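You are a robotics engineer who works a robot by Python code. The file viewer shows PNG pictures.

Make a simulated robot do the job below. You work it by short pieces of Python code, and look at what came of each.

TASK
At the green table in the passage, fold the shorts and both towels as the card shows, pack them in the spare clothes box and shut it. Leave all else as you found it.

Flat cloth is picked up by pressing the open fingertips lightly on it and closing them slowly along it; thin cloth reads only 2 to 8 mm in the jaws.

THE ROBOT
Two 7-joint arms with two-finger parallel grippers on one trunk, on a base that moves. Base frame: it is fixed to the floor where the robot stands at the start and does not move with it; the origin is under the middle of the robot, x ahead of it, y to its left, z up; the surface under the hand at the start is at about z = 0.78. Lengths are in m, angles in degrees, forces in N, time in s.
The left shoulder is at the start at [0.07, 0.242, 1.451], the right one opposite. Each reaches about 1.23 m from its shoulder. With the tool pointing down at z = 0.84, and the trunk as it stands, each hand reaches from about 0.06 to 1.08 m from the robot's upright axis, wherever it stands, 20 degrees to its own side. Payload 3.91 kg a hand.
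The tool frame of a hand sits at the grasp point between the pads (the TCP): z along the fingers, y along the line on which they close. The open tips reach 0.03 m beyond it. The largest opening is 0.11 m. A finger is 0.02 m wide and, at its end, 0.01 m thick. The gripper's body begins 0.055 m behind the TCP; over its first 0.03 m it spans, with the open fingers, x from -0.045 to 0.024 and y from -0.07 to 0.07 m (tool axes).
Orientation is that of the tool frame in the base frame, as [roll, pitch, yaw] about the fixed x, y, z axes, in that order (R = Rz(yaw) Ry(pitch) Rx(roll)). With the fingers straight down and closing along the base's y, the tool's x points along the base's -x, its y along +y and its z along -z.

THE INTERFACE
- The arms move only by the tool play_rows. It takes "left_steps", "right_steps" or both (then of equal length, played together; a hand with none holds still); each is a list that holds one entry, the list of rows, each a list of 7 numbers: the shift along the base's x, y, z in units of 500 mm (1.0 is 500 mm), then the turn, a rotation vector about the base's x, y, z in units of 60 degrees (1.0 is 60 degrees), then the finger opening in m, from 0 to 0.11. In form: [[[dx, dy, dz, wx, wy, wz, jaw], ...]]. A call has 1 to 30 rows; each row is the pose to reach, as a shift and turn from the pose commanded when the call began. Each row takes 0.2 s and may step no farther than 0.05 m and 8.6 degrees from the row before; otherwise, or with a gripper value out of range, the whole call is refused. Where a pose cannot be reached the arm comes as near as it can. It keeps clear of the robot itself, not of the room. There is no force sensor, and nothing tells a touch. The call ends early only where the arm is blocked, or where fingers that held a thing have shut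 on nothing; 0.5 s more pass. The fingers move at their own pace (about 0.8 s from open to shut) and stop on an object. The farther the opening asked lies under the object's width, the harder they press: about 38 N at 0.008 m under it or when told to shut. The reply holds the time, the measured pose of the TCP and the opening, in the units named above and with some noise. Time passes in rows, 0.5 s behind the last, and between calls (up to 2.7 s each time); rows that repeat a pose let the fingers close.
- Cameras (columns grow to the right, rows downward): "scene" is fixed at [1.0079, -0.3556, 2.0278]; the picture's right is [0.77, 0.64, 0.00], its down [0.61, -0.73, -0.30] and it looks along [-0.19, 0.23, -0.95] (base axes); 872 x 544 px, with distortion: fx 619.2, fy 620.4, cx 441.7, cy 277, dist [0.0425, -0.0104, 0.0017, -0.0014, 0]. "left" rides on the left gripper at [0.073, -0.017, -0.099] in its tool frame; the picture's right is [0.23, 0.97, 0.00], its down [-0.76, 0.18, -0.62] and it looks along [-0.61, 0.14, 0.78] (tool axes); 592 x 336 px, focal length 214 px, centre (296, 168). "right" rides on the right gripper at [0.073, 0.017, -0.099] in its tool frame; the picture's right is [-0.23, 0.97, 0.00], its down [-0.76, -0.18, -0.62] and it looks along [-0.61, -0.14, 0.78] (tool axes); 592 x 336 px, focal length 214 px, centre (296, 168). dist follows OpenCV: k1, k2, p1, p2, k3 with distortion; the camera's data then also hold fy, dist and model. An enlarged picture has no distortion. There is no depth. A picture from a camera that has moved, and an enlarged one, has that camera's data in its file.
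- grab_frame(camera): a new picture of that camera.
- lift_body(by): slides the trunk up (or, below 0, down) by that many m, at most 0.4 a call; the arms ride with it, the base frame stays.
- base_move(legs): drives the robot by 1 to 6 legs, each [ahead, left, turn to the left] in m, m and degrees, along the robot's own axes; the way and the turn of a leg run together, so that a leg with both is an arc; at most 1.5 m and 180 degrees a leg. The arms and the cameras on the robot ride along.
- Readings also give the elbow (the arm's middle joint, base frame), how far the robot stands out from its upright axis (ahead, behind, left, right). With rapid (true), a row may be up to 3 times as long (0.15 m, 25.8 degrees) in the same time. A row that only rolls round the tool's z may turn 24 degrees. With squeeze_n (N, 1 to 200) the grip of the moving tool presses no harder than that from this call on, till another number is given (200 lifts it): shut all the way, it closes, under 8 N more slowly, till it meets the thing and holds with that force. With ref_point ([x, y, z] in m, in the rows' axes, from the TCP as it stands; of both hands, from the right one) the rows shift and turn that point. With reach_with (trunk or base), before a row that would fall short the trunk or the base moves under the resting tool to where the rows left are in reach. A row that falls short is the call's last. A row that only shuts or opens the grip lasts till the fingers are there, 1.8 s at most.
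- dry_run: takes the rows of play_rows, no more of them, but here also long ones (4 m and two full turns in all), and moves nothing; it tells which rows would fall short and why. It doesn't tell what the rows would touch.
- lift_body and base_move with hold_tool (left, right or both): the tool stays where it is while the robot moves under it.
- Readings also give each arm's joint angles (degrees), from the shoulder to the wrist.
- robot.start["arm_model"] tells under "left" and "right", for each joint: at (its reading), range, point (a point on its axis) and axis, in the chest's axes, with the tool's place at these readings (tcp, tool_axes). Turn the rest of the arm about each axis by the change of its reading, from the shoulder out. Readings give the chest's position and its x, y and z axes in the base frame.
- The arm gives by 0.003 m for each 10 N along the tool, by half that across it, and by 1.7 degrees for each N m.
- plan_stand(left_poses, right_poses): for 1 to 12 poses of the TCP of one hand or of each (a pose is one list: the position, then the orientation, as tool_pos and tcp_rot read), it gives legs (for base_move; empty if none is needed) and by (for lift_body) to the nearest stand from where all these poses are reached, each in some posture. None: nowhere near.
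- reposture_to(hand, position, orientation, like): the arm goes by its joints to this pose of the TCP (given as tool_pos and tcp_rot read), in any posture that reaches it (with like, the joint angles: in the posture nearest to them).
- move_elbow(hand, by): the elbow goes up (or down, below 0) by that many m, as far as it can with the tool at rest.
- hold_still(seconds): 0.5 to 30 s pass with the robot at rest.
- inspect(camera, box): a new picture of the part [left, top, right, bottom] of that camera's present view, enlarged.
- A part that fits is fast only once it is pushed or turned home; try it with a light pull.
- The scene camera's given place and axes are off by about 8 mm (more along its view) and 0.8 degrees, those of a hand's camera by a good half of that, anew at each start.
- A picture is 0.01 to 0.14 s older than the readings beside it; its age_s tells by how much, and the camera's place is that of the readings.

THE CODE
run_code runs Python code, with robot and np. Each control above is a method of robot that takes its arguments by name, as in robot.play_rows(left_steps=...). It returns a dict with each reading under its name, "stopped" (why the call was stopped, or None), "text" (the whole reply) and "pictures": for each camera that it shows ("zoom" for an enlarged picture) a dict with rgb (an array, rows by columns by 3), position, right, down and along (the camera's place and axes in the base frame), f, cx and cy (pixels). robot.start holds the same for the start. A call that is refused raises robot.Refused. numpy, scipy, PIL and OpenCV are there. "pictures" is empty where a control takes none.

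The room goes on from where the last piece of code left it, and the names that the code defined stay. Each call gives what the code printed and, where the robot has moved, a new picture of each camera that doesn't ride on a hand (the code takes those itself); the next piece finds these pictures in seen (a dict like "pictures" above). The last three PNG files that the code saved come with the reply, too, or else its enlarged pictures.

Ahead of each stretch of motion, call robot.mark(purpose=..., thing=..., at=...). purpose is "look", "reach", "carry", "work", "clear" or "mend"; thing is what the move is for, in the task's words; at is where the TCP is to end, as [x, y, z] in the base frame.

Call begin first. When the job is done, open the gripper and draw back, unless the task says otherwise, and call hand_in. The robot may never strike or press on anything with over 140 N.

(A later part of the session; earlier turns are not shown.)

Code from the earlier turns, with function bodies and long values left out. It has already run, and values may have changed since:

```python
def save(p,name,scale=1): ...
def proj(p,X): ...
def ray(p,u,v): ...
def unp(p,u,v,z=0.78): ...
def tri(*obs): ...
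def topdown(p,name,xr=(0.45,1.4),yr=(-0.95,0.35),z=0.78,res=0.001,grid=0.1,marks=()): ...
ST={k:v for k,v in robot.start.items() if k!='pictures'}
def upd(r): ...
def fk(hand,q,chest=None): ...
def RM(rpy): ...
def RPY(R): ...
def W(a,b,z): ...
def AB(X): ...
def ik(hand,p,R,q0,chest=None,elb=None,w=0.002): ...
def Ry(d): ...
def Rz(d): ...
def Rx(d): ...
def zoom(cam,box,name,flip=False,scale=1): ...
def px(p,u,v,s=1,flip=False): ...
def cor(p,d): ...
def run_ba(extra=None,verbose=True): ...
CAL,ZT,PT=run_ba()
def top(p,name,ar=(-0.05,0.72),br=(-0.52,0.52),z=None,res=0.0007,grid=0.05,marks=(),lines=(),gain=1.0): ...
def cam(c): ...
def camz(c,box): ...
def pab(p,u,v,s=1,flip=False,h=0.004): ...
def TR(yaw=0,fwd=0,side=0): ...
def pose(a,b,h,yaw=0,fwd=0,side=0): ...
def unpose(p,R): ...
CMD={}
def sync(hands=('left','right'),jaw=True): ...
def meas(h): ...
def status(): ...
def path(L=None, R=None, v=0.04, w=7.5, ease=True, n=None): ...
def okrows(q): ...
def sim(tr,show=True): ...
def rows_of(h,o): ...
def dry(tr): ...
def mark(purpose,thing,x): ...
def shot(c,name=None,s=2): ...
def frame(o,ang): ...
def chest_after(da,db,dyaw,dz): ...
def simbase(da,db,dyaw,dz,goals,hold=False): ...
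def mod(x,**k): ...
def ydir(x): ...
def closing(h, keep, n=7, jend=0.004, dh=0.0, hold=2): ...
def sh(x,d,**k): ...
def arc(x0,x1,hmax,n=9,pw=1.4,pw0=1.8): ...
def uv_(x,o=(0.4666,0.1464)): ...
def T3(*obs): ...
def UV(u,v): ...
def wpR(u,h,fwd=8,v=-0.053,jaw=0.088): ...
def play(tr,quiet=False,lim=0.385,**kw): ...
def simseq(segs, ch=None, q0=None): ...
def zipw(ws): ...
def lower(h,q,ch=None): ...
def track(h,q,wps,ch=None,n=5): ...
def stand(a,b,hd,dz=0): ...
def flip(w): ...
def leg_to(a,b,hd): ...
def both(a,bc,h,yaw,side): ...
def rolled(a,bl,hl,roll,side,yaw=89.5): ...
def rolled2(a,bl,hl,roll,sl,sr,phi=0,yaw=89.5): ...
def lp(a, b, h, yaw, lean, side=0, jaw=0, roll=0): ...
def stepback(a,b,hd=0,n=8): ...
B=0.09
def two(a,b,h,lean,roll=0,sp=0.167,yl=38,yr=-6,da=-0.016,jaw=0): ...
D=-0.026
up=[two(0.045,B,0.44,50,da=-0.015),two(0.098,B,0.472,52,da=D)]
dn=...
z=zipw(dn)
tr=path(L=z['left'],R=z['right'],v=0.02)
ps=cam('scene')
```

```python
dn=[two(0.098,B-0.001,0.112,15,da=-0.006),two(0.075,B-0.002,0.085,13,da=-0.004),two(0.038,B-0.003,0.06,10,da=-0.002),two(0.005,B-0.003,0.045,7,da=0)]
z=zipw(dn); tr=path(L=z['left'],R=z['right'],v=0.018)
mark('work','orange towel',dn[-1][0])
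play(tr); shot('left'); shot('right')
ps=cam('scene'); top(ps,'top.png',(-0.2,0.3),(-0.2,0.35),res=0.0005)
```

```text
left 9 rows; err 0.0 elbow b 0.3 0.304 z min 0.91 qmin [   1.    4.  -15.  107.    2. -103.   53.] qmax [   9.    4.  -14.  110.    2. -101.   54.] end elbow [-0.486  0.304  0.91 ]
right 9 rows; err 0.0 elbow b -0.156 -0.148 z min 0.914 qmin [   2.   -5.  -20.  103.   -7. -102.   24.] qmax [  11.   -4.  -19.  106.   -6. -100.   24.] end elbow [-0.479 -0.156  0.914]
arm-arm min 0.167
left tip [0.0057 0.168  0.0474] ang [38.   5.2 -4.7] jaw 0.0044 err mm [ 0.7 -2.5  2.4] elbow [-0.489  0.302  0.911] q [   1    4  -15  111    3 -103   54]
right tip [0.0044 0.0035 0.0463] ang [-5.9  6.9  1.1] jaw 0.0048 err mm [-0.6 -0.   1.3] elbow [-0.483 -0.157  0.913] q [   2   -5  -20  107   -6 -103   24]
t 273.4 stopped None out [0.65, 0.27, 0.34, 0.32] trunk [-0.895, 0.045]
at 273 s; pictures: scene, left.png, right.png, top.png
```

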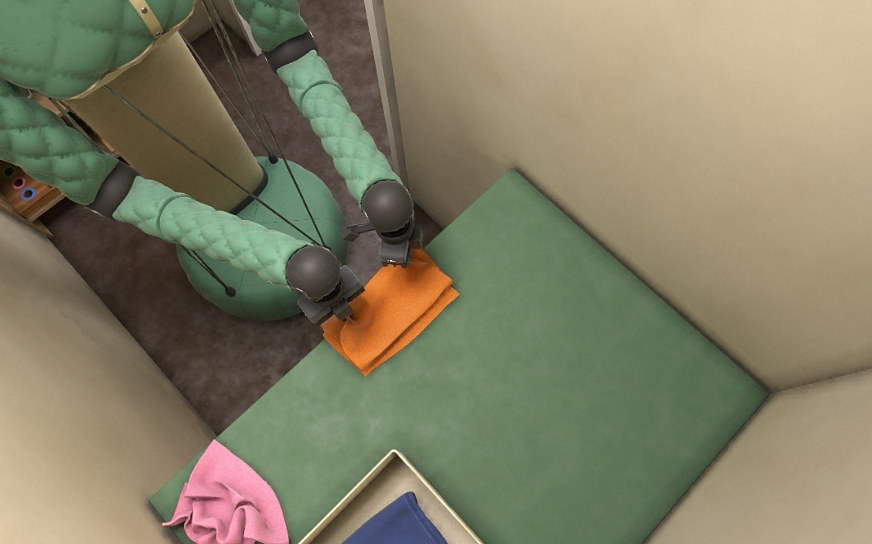

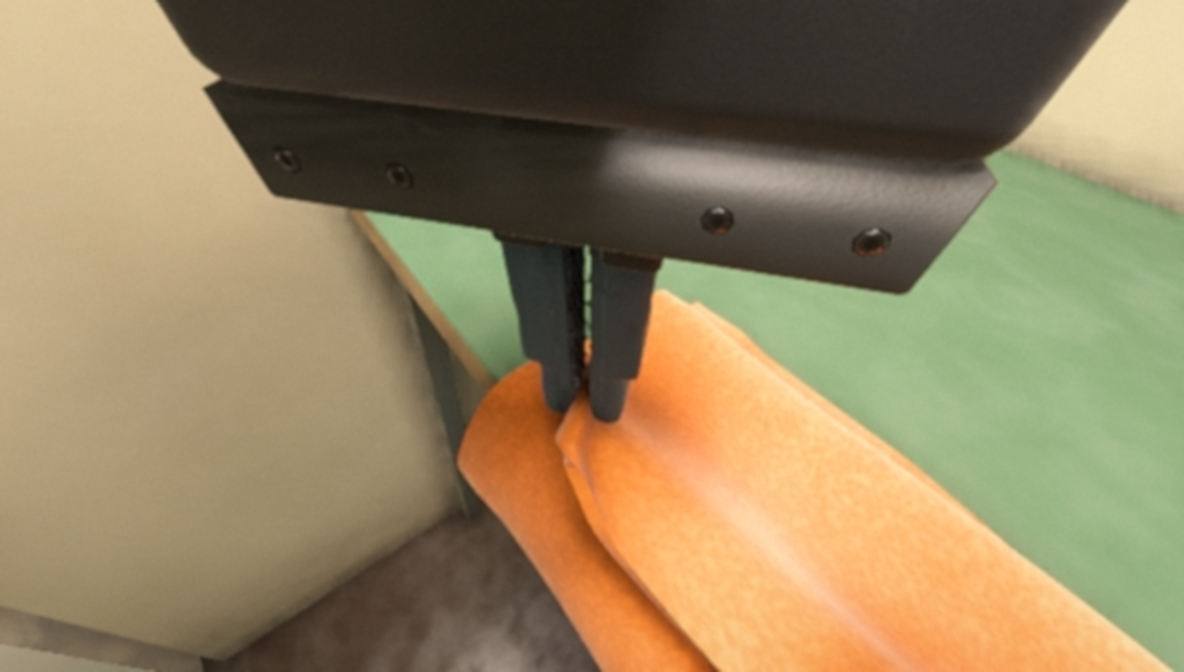

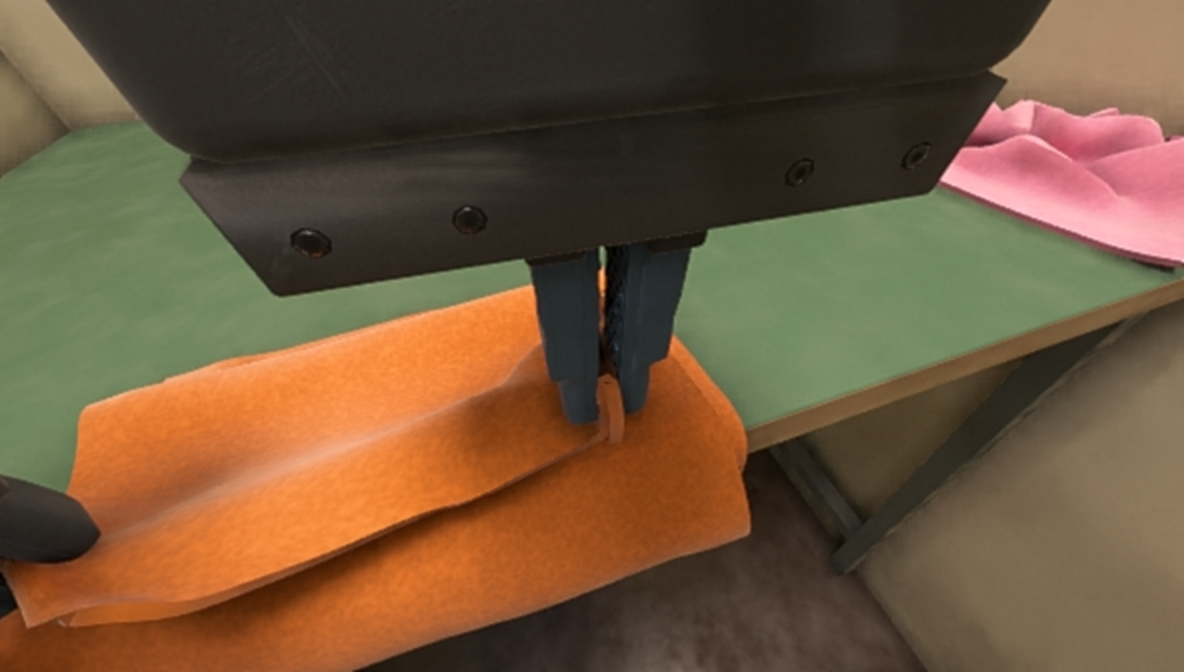

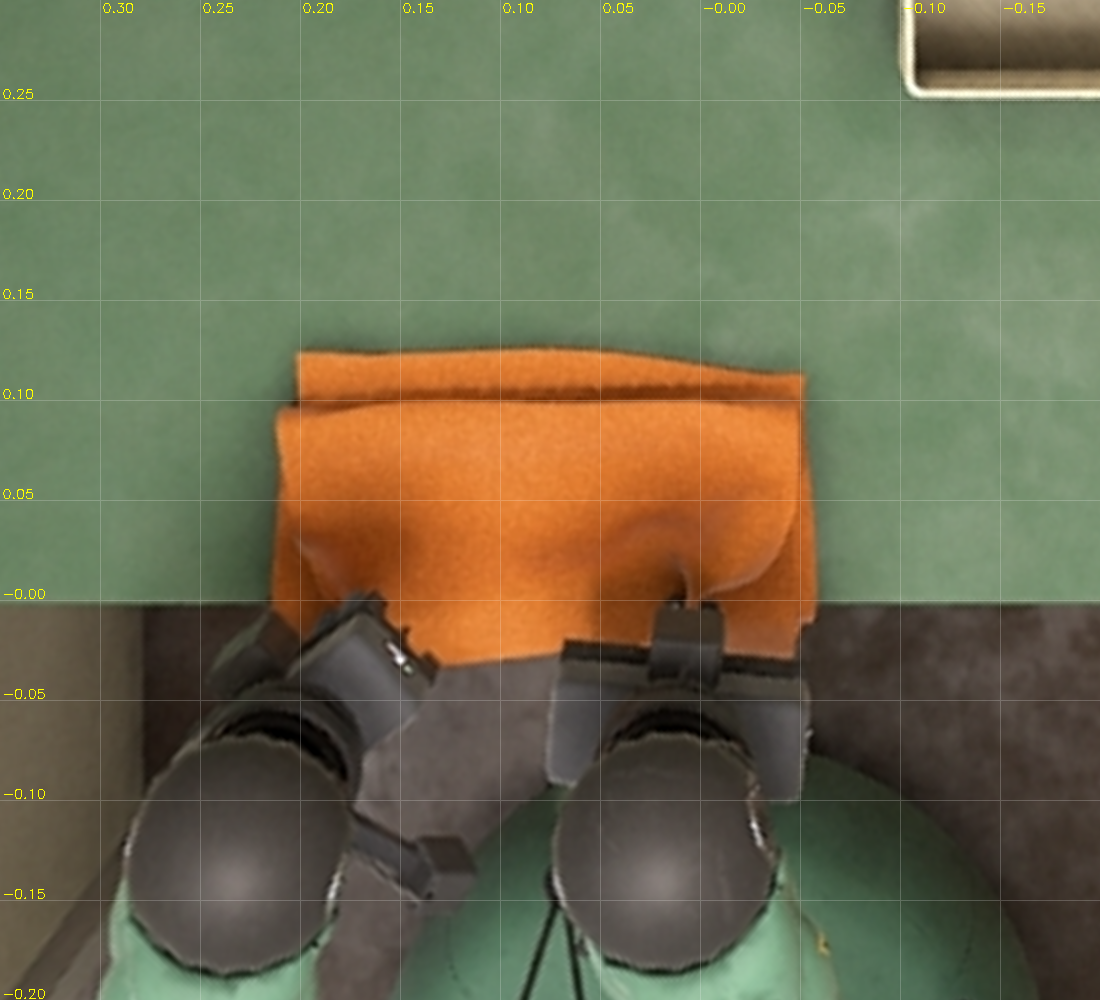

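```python
pr=cam('right'); pl=cam('left')
def onb(p,u,v,b,s=2,flip=True):
    A_=np.array(pab(p,u,v,s,flip,0.0)); B_=np.array(pab(p,u,v,s,flip,0.05)); t=(b-A_[1])/(B_[1]-A_[1]); return np.round([A_[0]+t*(B_[0]-A_[0]),b,0.05*t],4)
for b in (-0.05,-0.058): print([onb(pr,u,v,b) for u,v in ((750,533),(742,480),(746,445),(730,400),(680,340))])
for b in (0.205,0.212): print([onb(pl,u,v,b) for u,v in ((460,465),(470,425),(490,390),(530,365))])
zr=cor(zoom('right',[150,20,400,200],'zr.png',True,2),CAL['right'])
zl=cor(zoom('left',[230,20,440,190],'zl.png',True,2),CAL['left'])
zs=camz('scene',[300,230,480,390]); top(zs,'top.png',(-0.07,0.15),(-0.09,0.24),ZT+0.015,res=0.00025,grid=0.01,gain=1.1)
```

```text
[array([-0.0337, -0.05  , -0.0363]), array([-0.0193, -0.05  , -0.0131]), array([-0.0147, -0.05  ,  0.0083]), array([ 0.0005, -0.05  ,  0.019 ]), array([ 0.0433, -0.05  ,  0.0131])]
[array([-0.0288, -0.058 , -0.0565]), array([-0.013, -0.058, -0.031]), array([-0.0079, -0.058 , -0.0074]), array([ 0.0089, -0.058 ,  0.0044]), array([ 0.0559, -0.058 , -0.0022])]
[array([-0.0322,  0.205 , -0.0232]), array([-0.0241,  0.205 ,  0.0047]), array([-0.0131,  0.205 ,  0.0218]), array([0.0066, 0.205 , 0.0245])]
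[array([-0.0303,  0.212 , -0.0373]), array([-0.0216,  0.212 , -0.0073]), array([-0.0098,  0.212 ,  0.011 ]), array([0.0113, 0.212 , 0.0138])]
at 273 s; pictures: zr.png, zl.png, top.png
```

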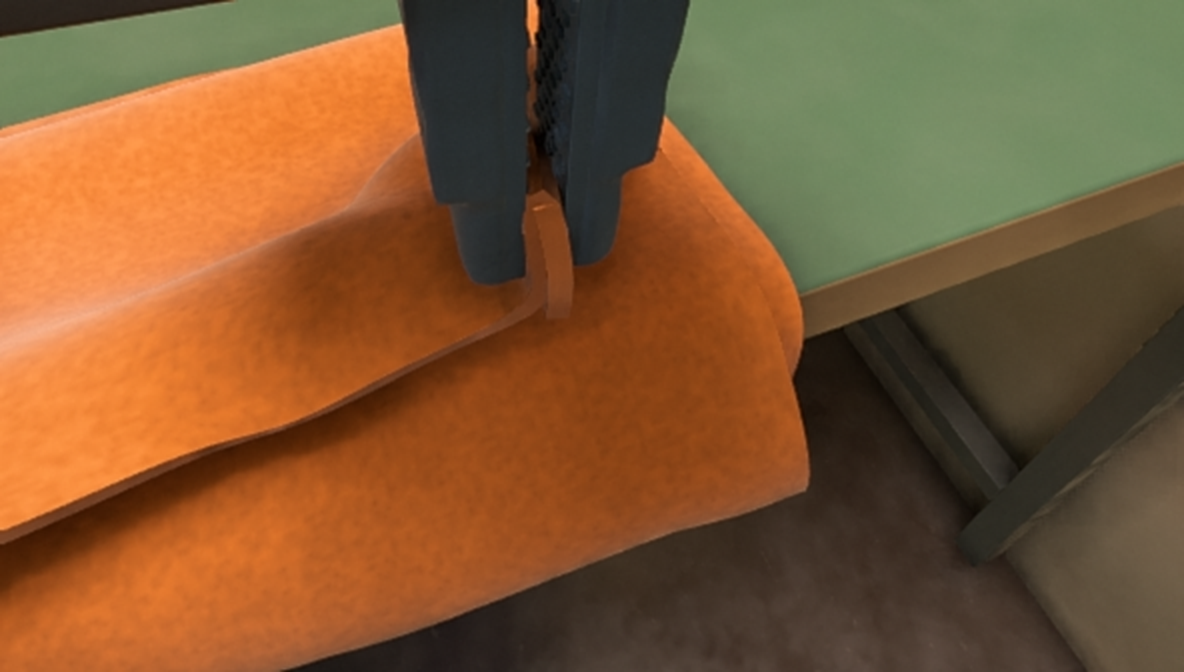

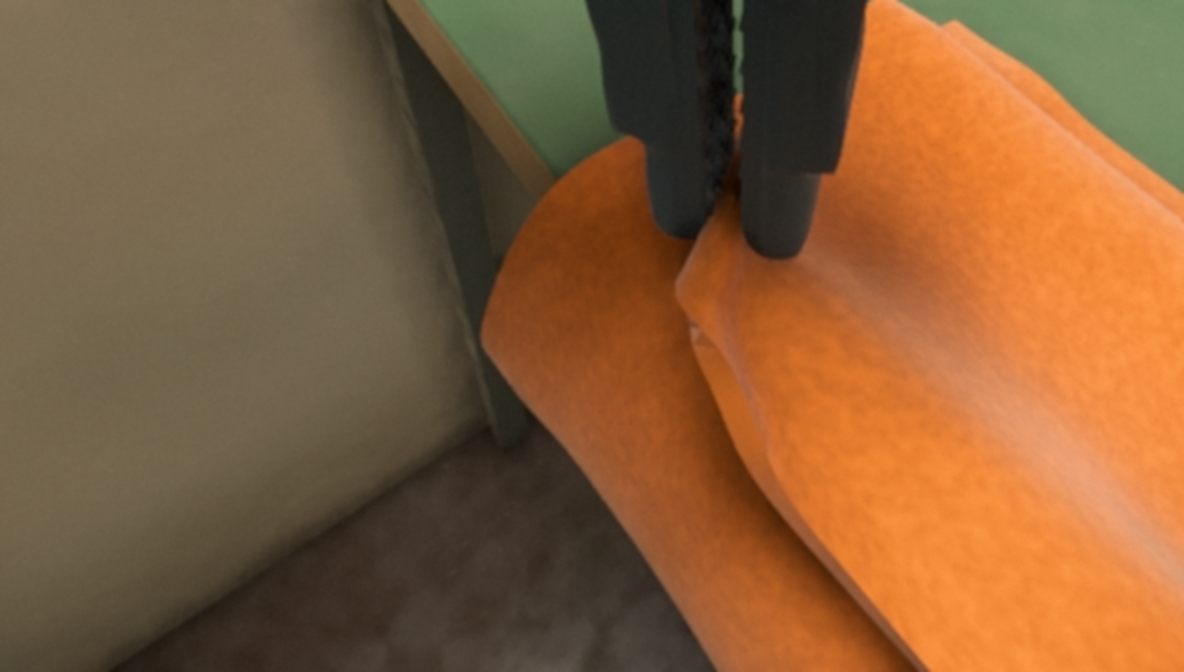

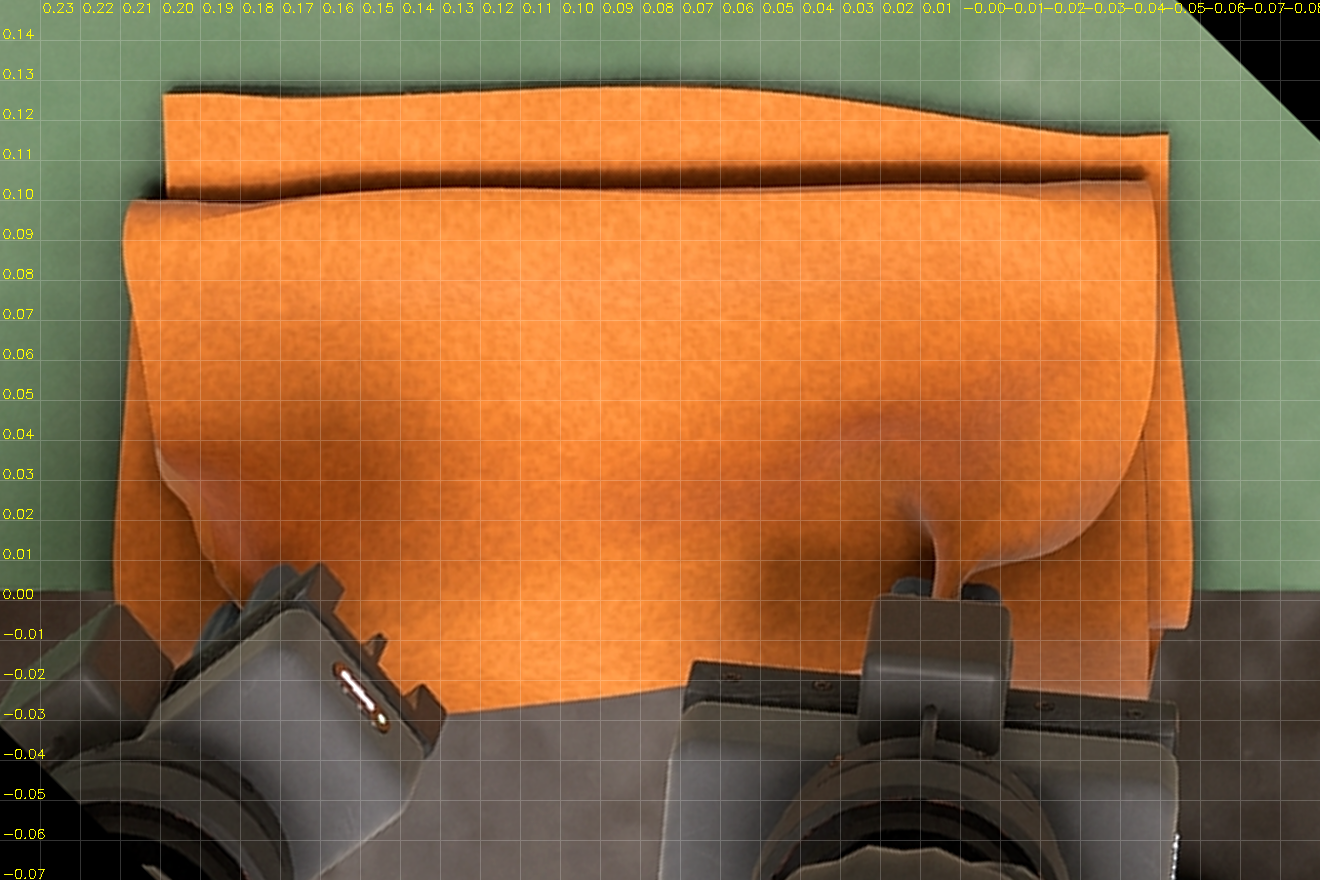

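```python
dn=[two(0.045,B-0.003,0.095,12,da=-0.002),two(0.10,B-0.003,0.145,17,da=-0.004),two(0.16,B-0.003,0.158,16,da=-0.006)]
z=zipw(dn); tr=path(L=z['left'],R=z['right'],v=[0.025,0.022,0.012])
mark('mend','orange towel',dn[-1][0])
play(tr); shot('left'); shot('right')
zs=camz('scene',[290,220,490,400]); top(zs,'top.png',(-0.07,0.2),(-0.09,0.26),ZT+0.01,res=0.0003,grid=0.01,gain=1.1)
```

```text
left 13 rows; err 0.0 elbow b 0.291 0.304 z min 0.91 qmin [   2.    3.  -15.  103.    1. -103.   52.] qmax [  17.    4.  -14.  111.    3. -103.   54.] end elbow [-0.343  0.291  0.942]
right 13 rows; err 0.0 elbow b -0.153 -0.139 z min 0.915 qmin [   3.   -6.  -20.   99.   -7. -103.   22.] qmax [  18.   -5.  -17.  107.   -5. -102.   24.] end elbow [-0.335 -0.139  0.951]
arm-arm min 0.167
left tip [0.1575 0.168  0.1605] ang [ 38.9  12.2 -10.4] jaw 0.0044 err mm [ 0.5 -2.5  2.5] elbow [-0.348  0.288  0.941] q [  16    3  -14  105    3 -104   52]
right tip [0.1628 0.0041 0.1591] ang [-6.2 15.7  1.7] jaw 0.0049 err mm [-0.2  0.6  1.1] elbow [-0.338 -0.143  0.949] q [  17   -6  -18  100   -6 -103   23]
t 276.4 stopped None out [0.79, 0.27, 0.33, 0.32] trunk [-0.895, 0.045]
at 277 s; pictures: scene, left.png, right.png, top.png
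```

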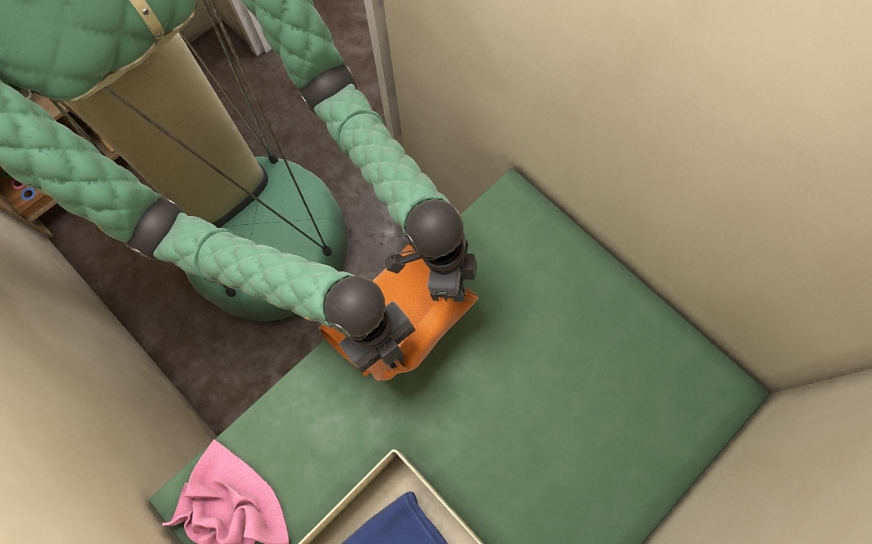

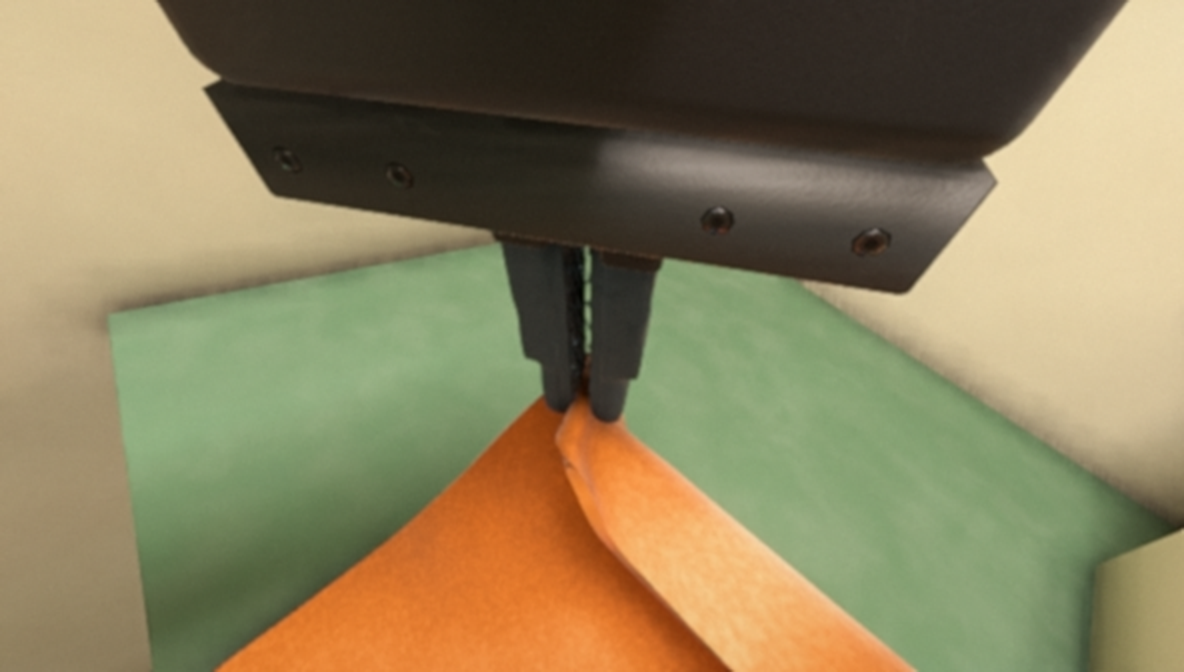

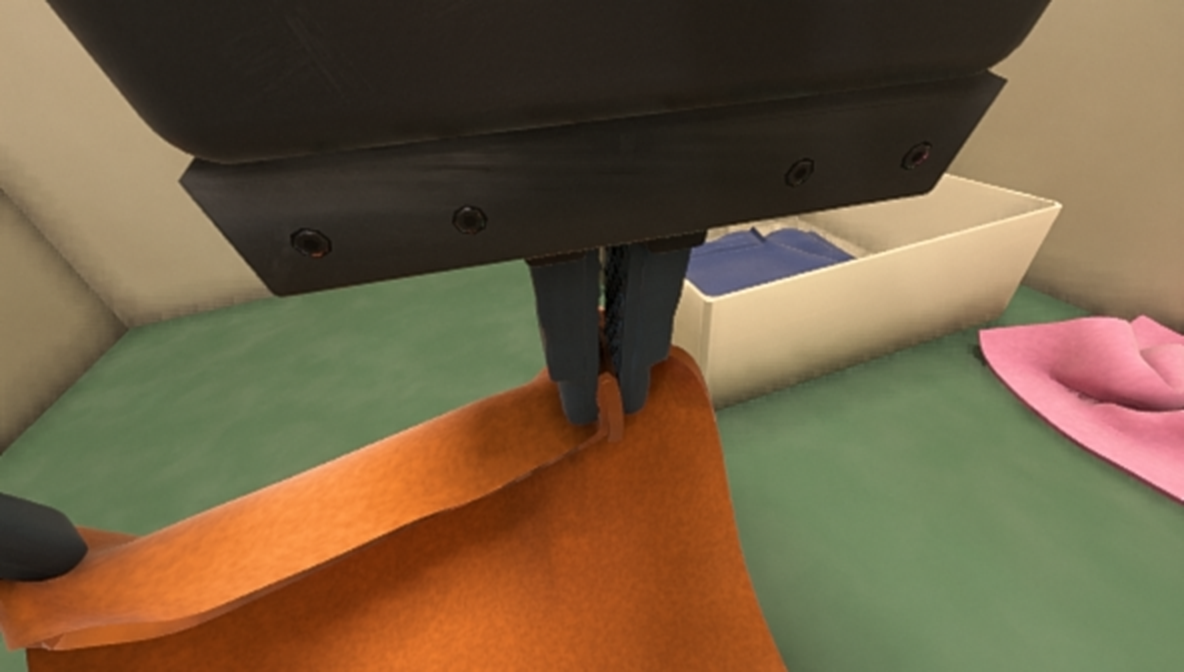

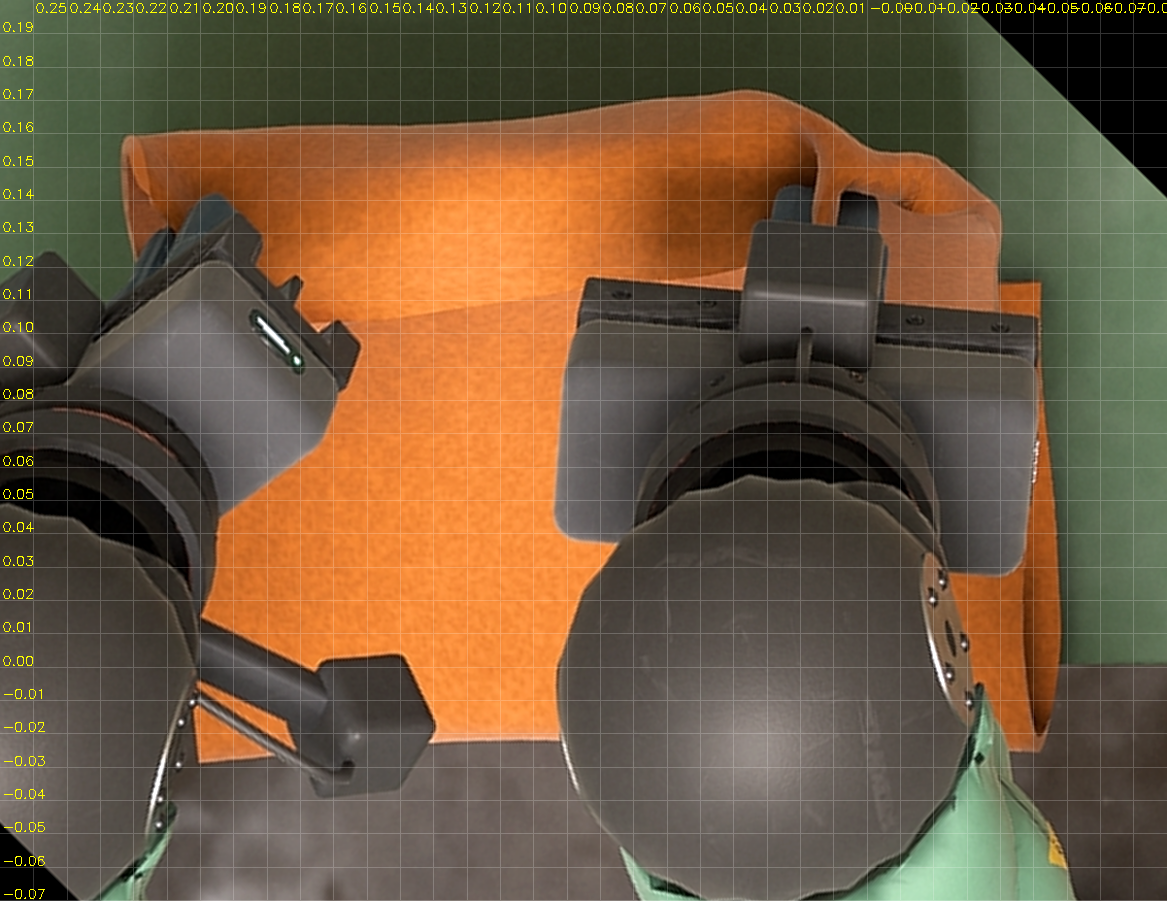

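```python
Bc=B-0.005
dn=[two(0.135,Bc,0.158,17,da=-0.006),two(0.126,Bc,0.138,16,da=-0.006),two(0.102,Bc,0.11,14,da=-0.005),two(0.058,Bc,0.075,11,da=-0.003),two(0.004,Bc,0.043,7,da=0.002)]
z=zipw(dn); tr=path(L=z['left'],R=z['right'],v=0.018)
mark('work','orange towel',dn[-1][0])
play(tr,quiet=True); status(); shot('left'); shot('right')
zs=camz('scene',[290,220,490,400]); top(zs,'top.png',(-0.07,0.2),(-0.09,0.26),ZT+0.015,res=0.0003,grid=0.01,gain=1.1)
```

```text
left tip [0.0057 0.1664 0.0447] ang [38.2  5.1 -4.7] jaw 0.0044 err mm [ 0.7 -2.1  1.7] elbow [-0.49   0.299  0.91 ] q [   1    4  -15  110    3 -103   54]
right tip [0.0026 0.0015 0.0435] ang [-5.8  6.6  1. ] jaw 0.0048 err mm [-0.4  0.   0.5] elbow [-0.485 -0.158  0.913] q [   1   -4  -20  107   -6 -103   24]
t 280.1 stopped None out [0.65, 0.27, 0.34, 0.32] trunk [-0.895, 0.045]
at 280 s; pictures: scene, left.png, right.png, top.png
```

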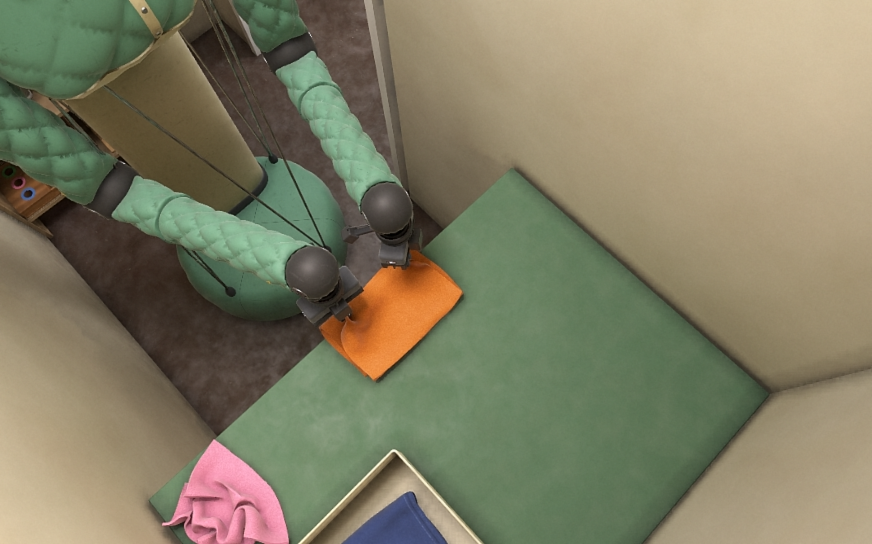

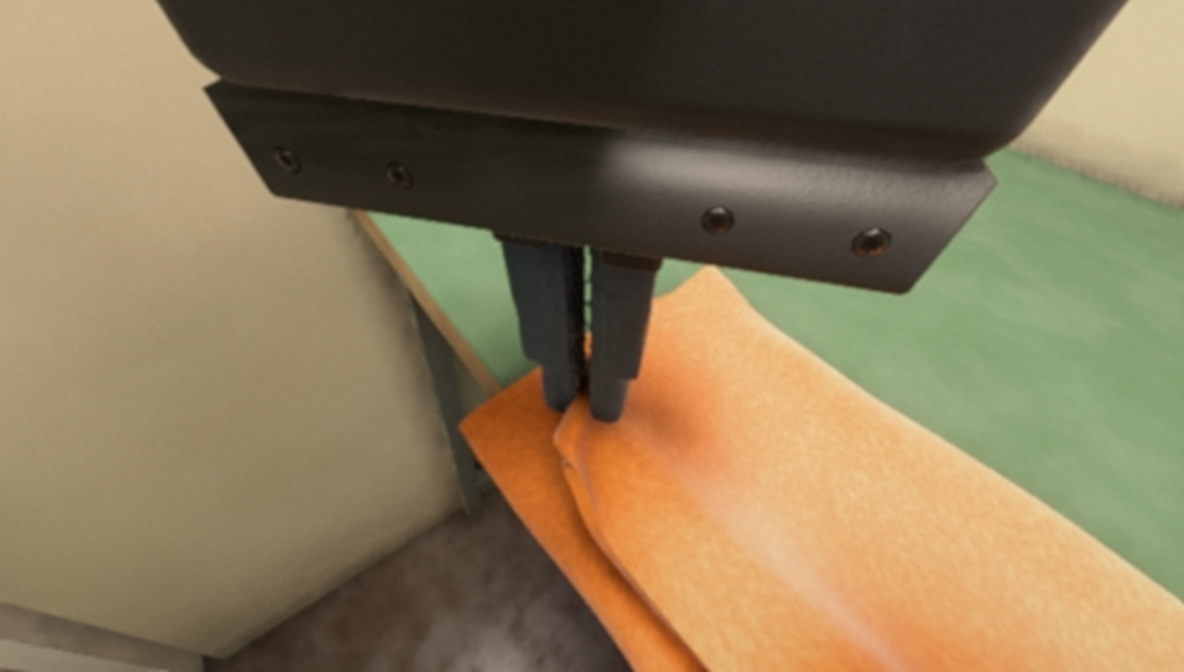

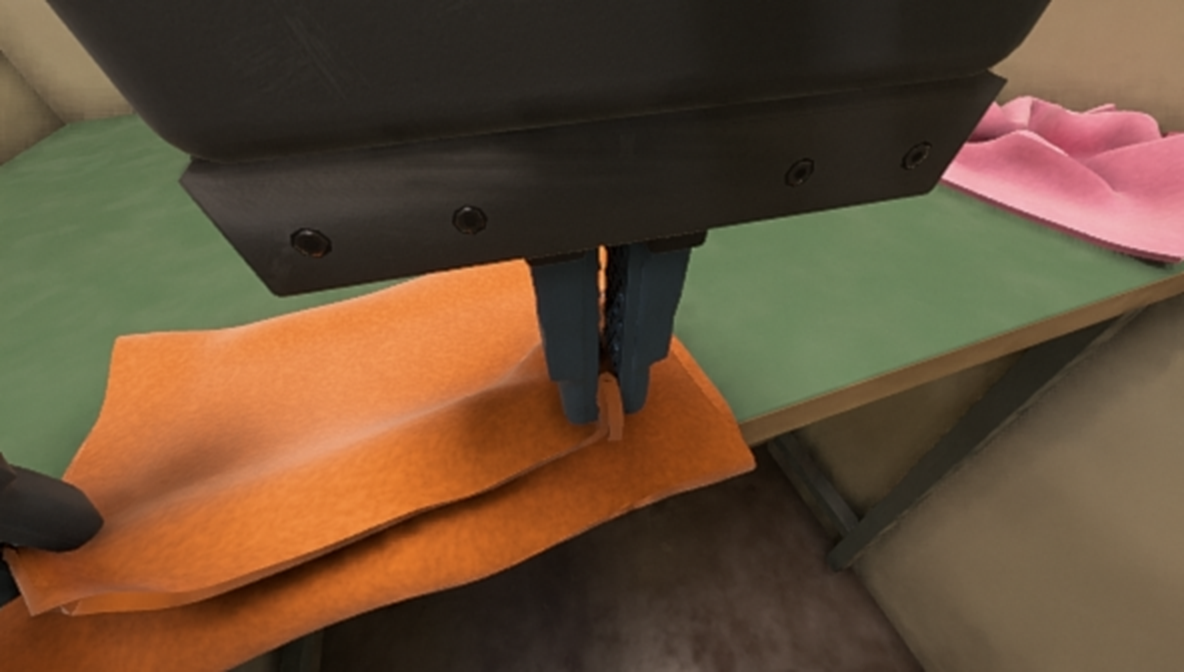

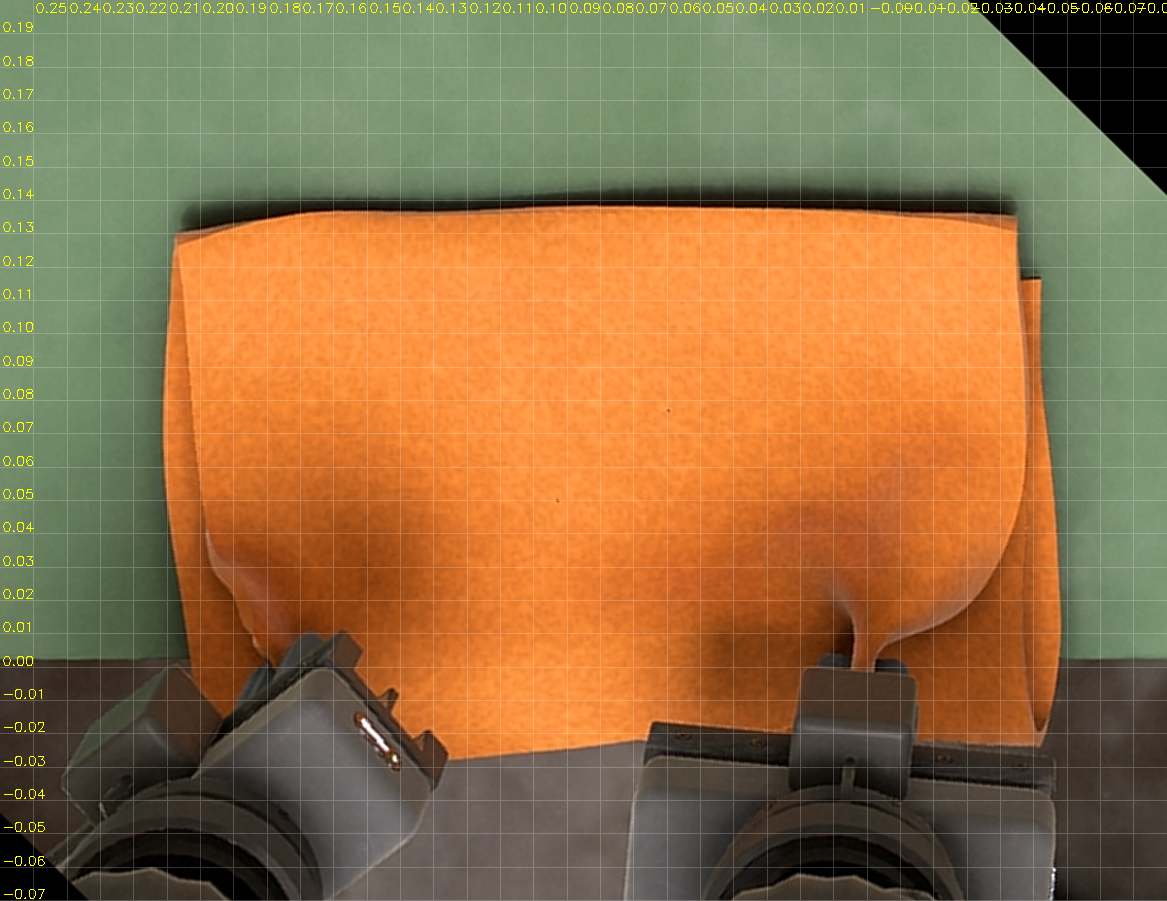

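```python
l=mod(CMD['left'],da=-0.001,db=0.002,h=0.040); r_=mod(CMD['right'],a=-0.002,db=-0.001,h=0.062)
mark('clear','orange towel',l)
play(path(L=[l],R=[r_],v=0.01),quiet=True)
L2=[mod(l,jaw=0.03),mod(l,jaw=0.05,dh=0.004),mod(l,jaw=0.055,dh=0.02,da=-0.005)]
R2=[mod(r_,jaw=0.055),mod(r_,jaw=0.06,dh=0.004),mod(r_,jaw=0.06,dh=0.015,da=-0.005)]
play({'left':np.array(L2),'right':np.array(R2)},quiet=True); status(); shot('left'); shot('right')
zs=camz('scene',[290,220,490,400]); top(zs,'top.png',(-0.07,0.2),(-0.09,0.26),ZT+0.015,res=0.0003,grid=0.01,gain=1.1)
```

```text
left tip [-0.0011  0.1694  0.0616] ang [38.1  5.2 -4.3] jaw 0.0554 err mm [-0.1 -1.1  1.6] elbow [-0.49  0.3   0.91] q [   1    4  -15  113    2 -105   54]
right tip [-0.0081 -0.0005  0.0771] ang [-6.1  6.8  0.4] jaw 0.0597 err mm [-1.1 -1.   0.1] elbow [-0.485 -0.156  0.913] q [   1   -5  -20  111   -7 -107   24]
t 283.0 stopped None out [0.64, 0.27, 0.34, 0.32] trunk [-0.895, 0.045]
at 283 s; pictures: scene, left.png, right.png, top.png
```

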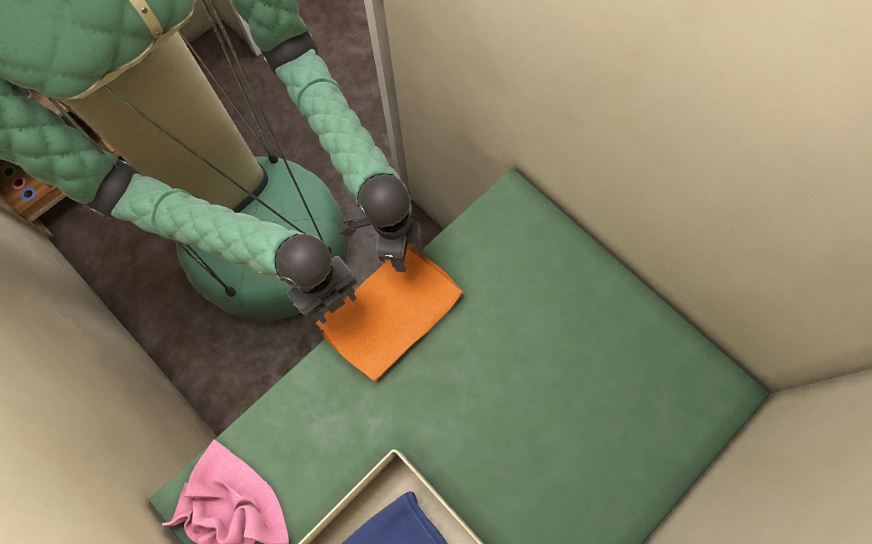

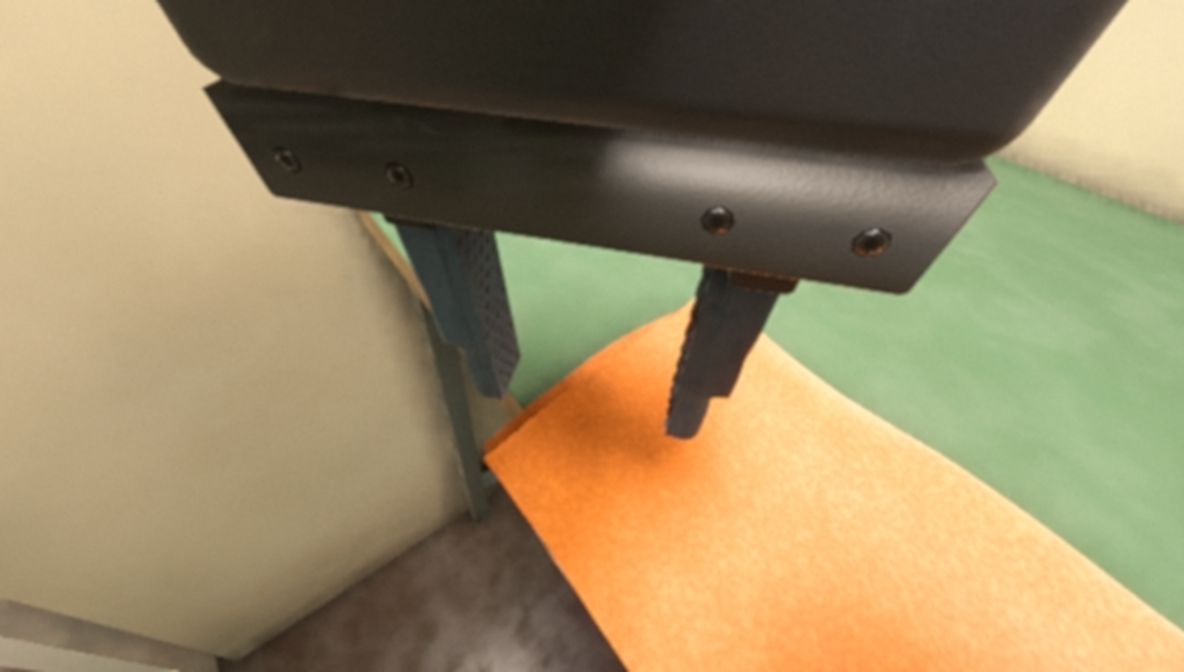

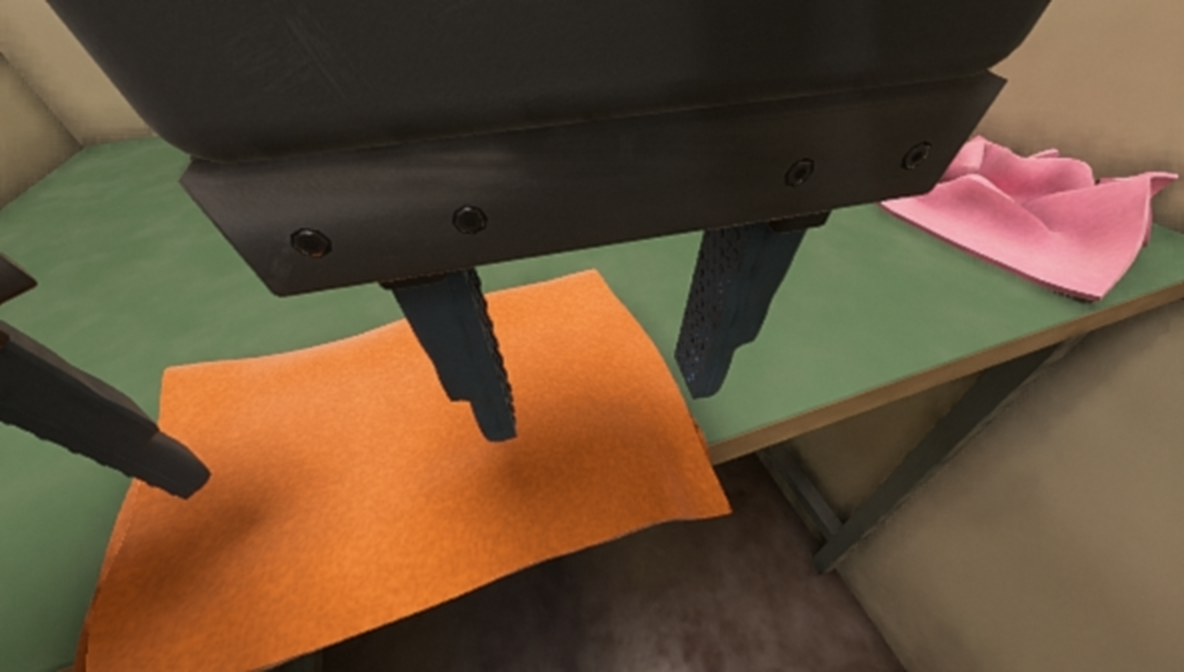

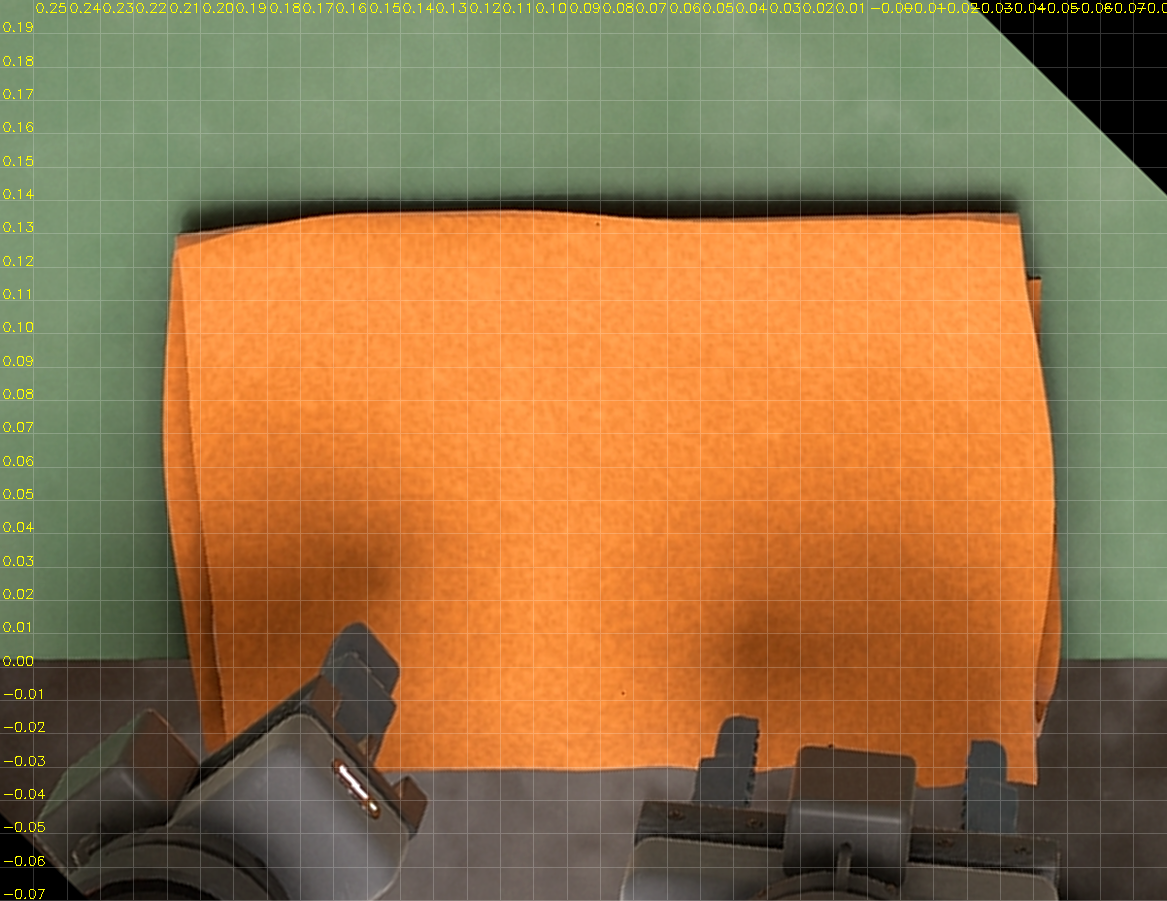

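```python
def fl2(a,b,h,lean,sp=0.162,jaw=0,da=0): return (lp(a+da/2,b+sp/2,h,90,lean,jaw=jaw),lp(a-da/2,b-sp/2,h,90,lean,jaw=jaw))
print(fl2(0,0.078,0,60))
mid=(lp(-0.055,0.165,0.06,62,32,jaw=0.05),lp(-0.06,-0.002,0.07,40,32,jaw=0.05))
pre=[mid,fl2(-0.075,0.078,0.025,58,jaw=0.05),fl2(-0.03,0.078,0.005,60,jaw=0.05),fl2(0.0,0.078,0.004,60)]
qq={h:np.array(ST[h+'_joint angles'],float) for h in ('left','right')}
for h in qq:
    q,s=track(h,qq[h],zipw(pre)[h]); print(h,s,q.round())
    for lw in ([],['l']):
        q2,s=track(h,q,lw+zipw([fl2(0.04,0.07,0.12,50),fl2(0.13,-0.08,0.3,45),fl2(0.2,-0.2,0.33,42)])[h]); print('  ',lw,s)
        ch=stand(-0.45,0.0,0)
        q3,s=track(h,q2,zipw([fl2(0.49,-0.26,0.30,40),fl2(0.49,-0.26,0.2,30),fl2(0.42,-0.26,0.12,18),fl2(0.35,-0.26,0.06,8)])[h],ch); print('      ',s)
```

```text
([0.0, 0.159, 0, np.float64(90.0), np.float64(1.2722218725854067e-14), np.float64(-59.999999999999986), 0], [0.0, -0.0030000000000000027, 0, np.float64(90.0), np.float64(1.2722218725854067e-14), np.float64(-59.999999999999986), 0])
left eb[0.15 0.29] q2min -13 q4[109 122] q6min -100 q7[57 88] err 0.000 [-21. -12.  -3. 109. -11. -28.  88.]
   [] eb[0.05 0.15] q2min -23 q4[100 120] q6min -88 q7[85 108] err 0.000
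       eb[0.02 0.03] q2min -23 q4[66 95] q6min -91 q7[109 113] err 0.000
   ['l'] eb[0.09 0.34] q2min -18 q4[100 120] q6min -90 q7[110 124] err 0.000
       eb[0.04 0.06] q2min -22 q4[66 95] q6min -92 q7[114 116] err 0.000
right eb[-0.45 -0.19] q2min -1 q4[106 120] q6min -105 q7[-13 19] err 0.000 [  8.  27. -60. 106. -38. -62. -12.]
   [] eb[-0.60 -0.43] q2min 28 q4[109 124] q6min -83 q7[-46 -16] err 0.000
       eb[-0.62 -0.55] q2min 38 q4[86 112] q6min -81 q7[-61 -48] err 0.000
   ['l'] eb[-0.40 -0.26] q2min 7 q4[106 124] q6min -89 q7[-75 -41] err 0.000
       eb[-0.43 -0.41] q2min 19 q4[86 112] q6min -95 q7[-81 -75] err 0.000
at 283 s; pictures: none, as the robot has not moved
```

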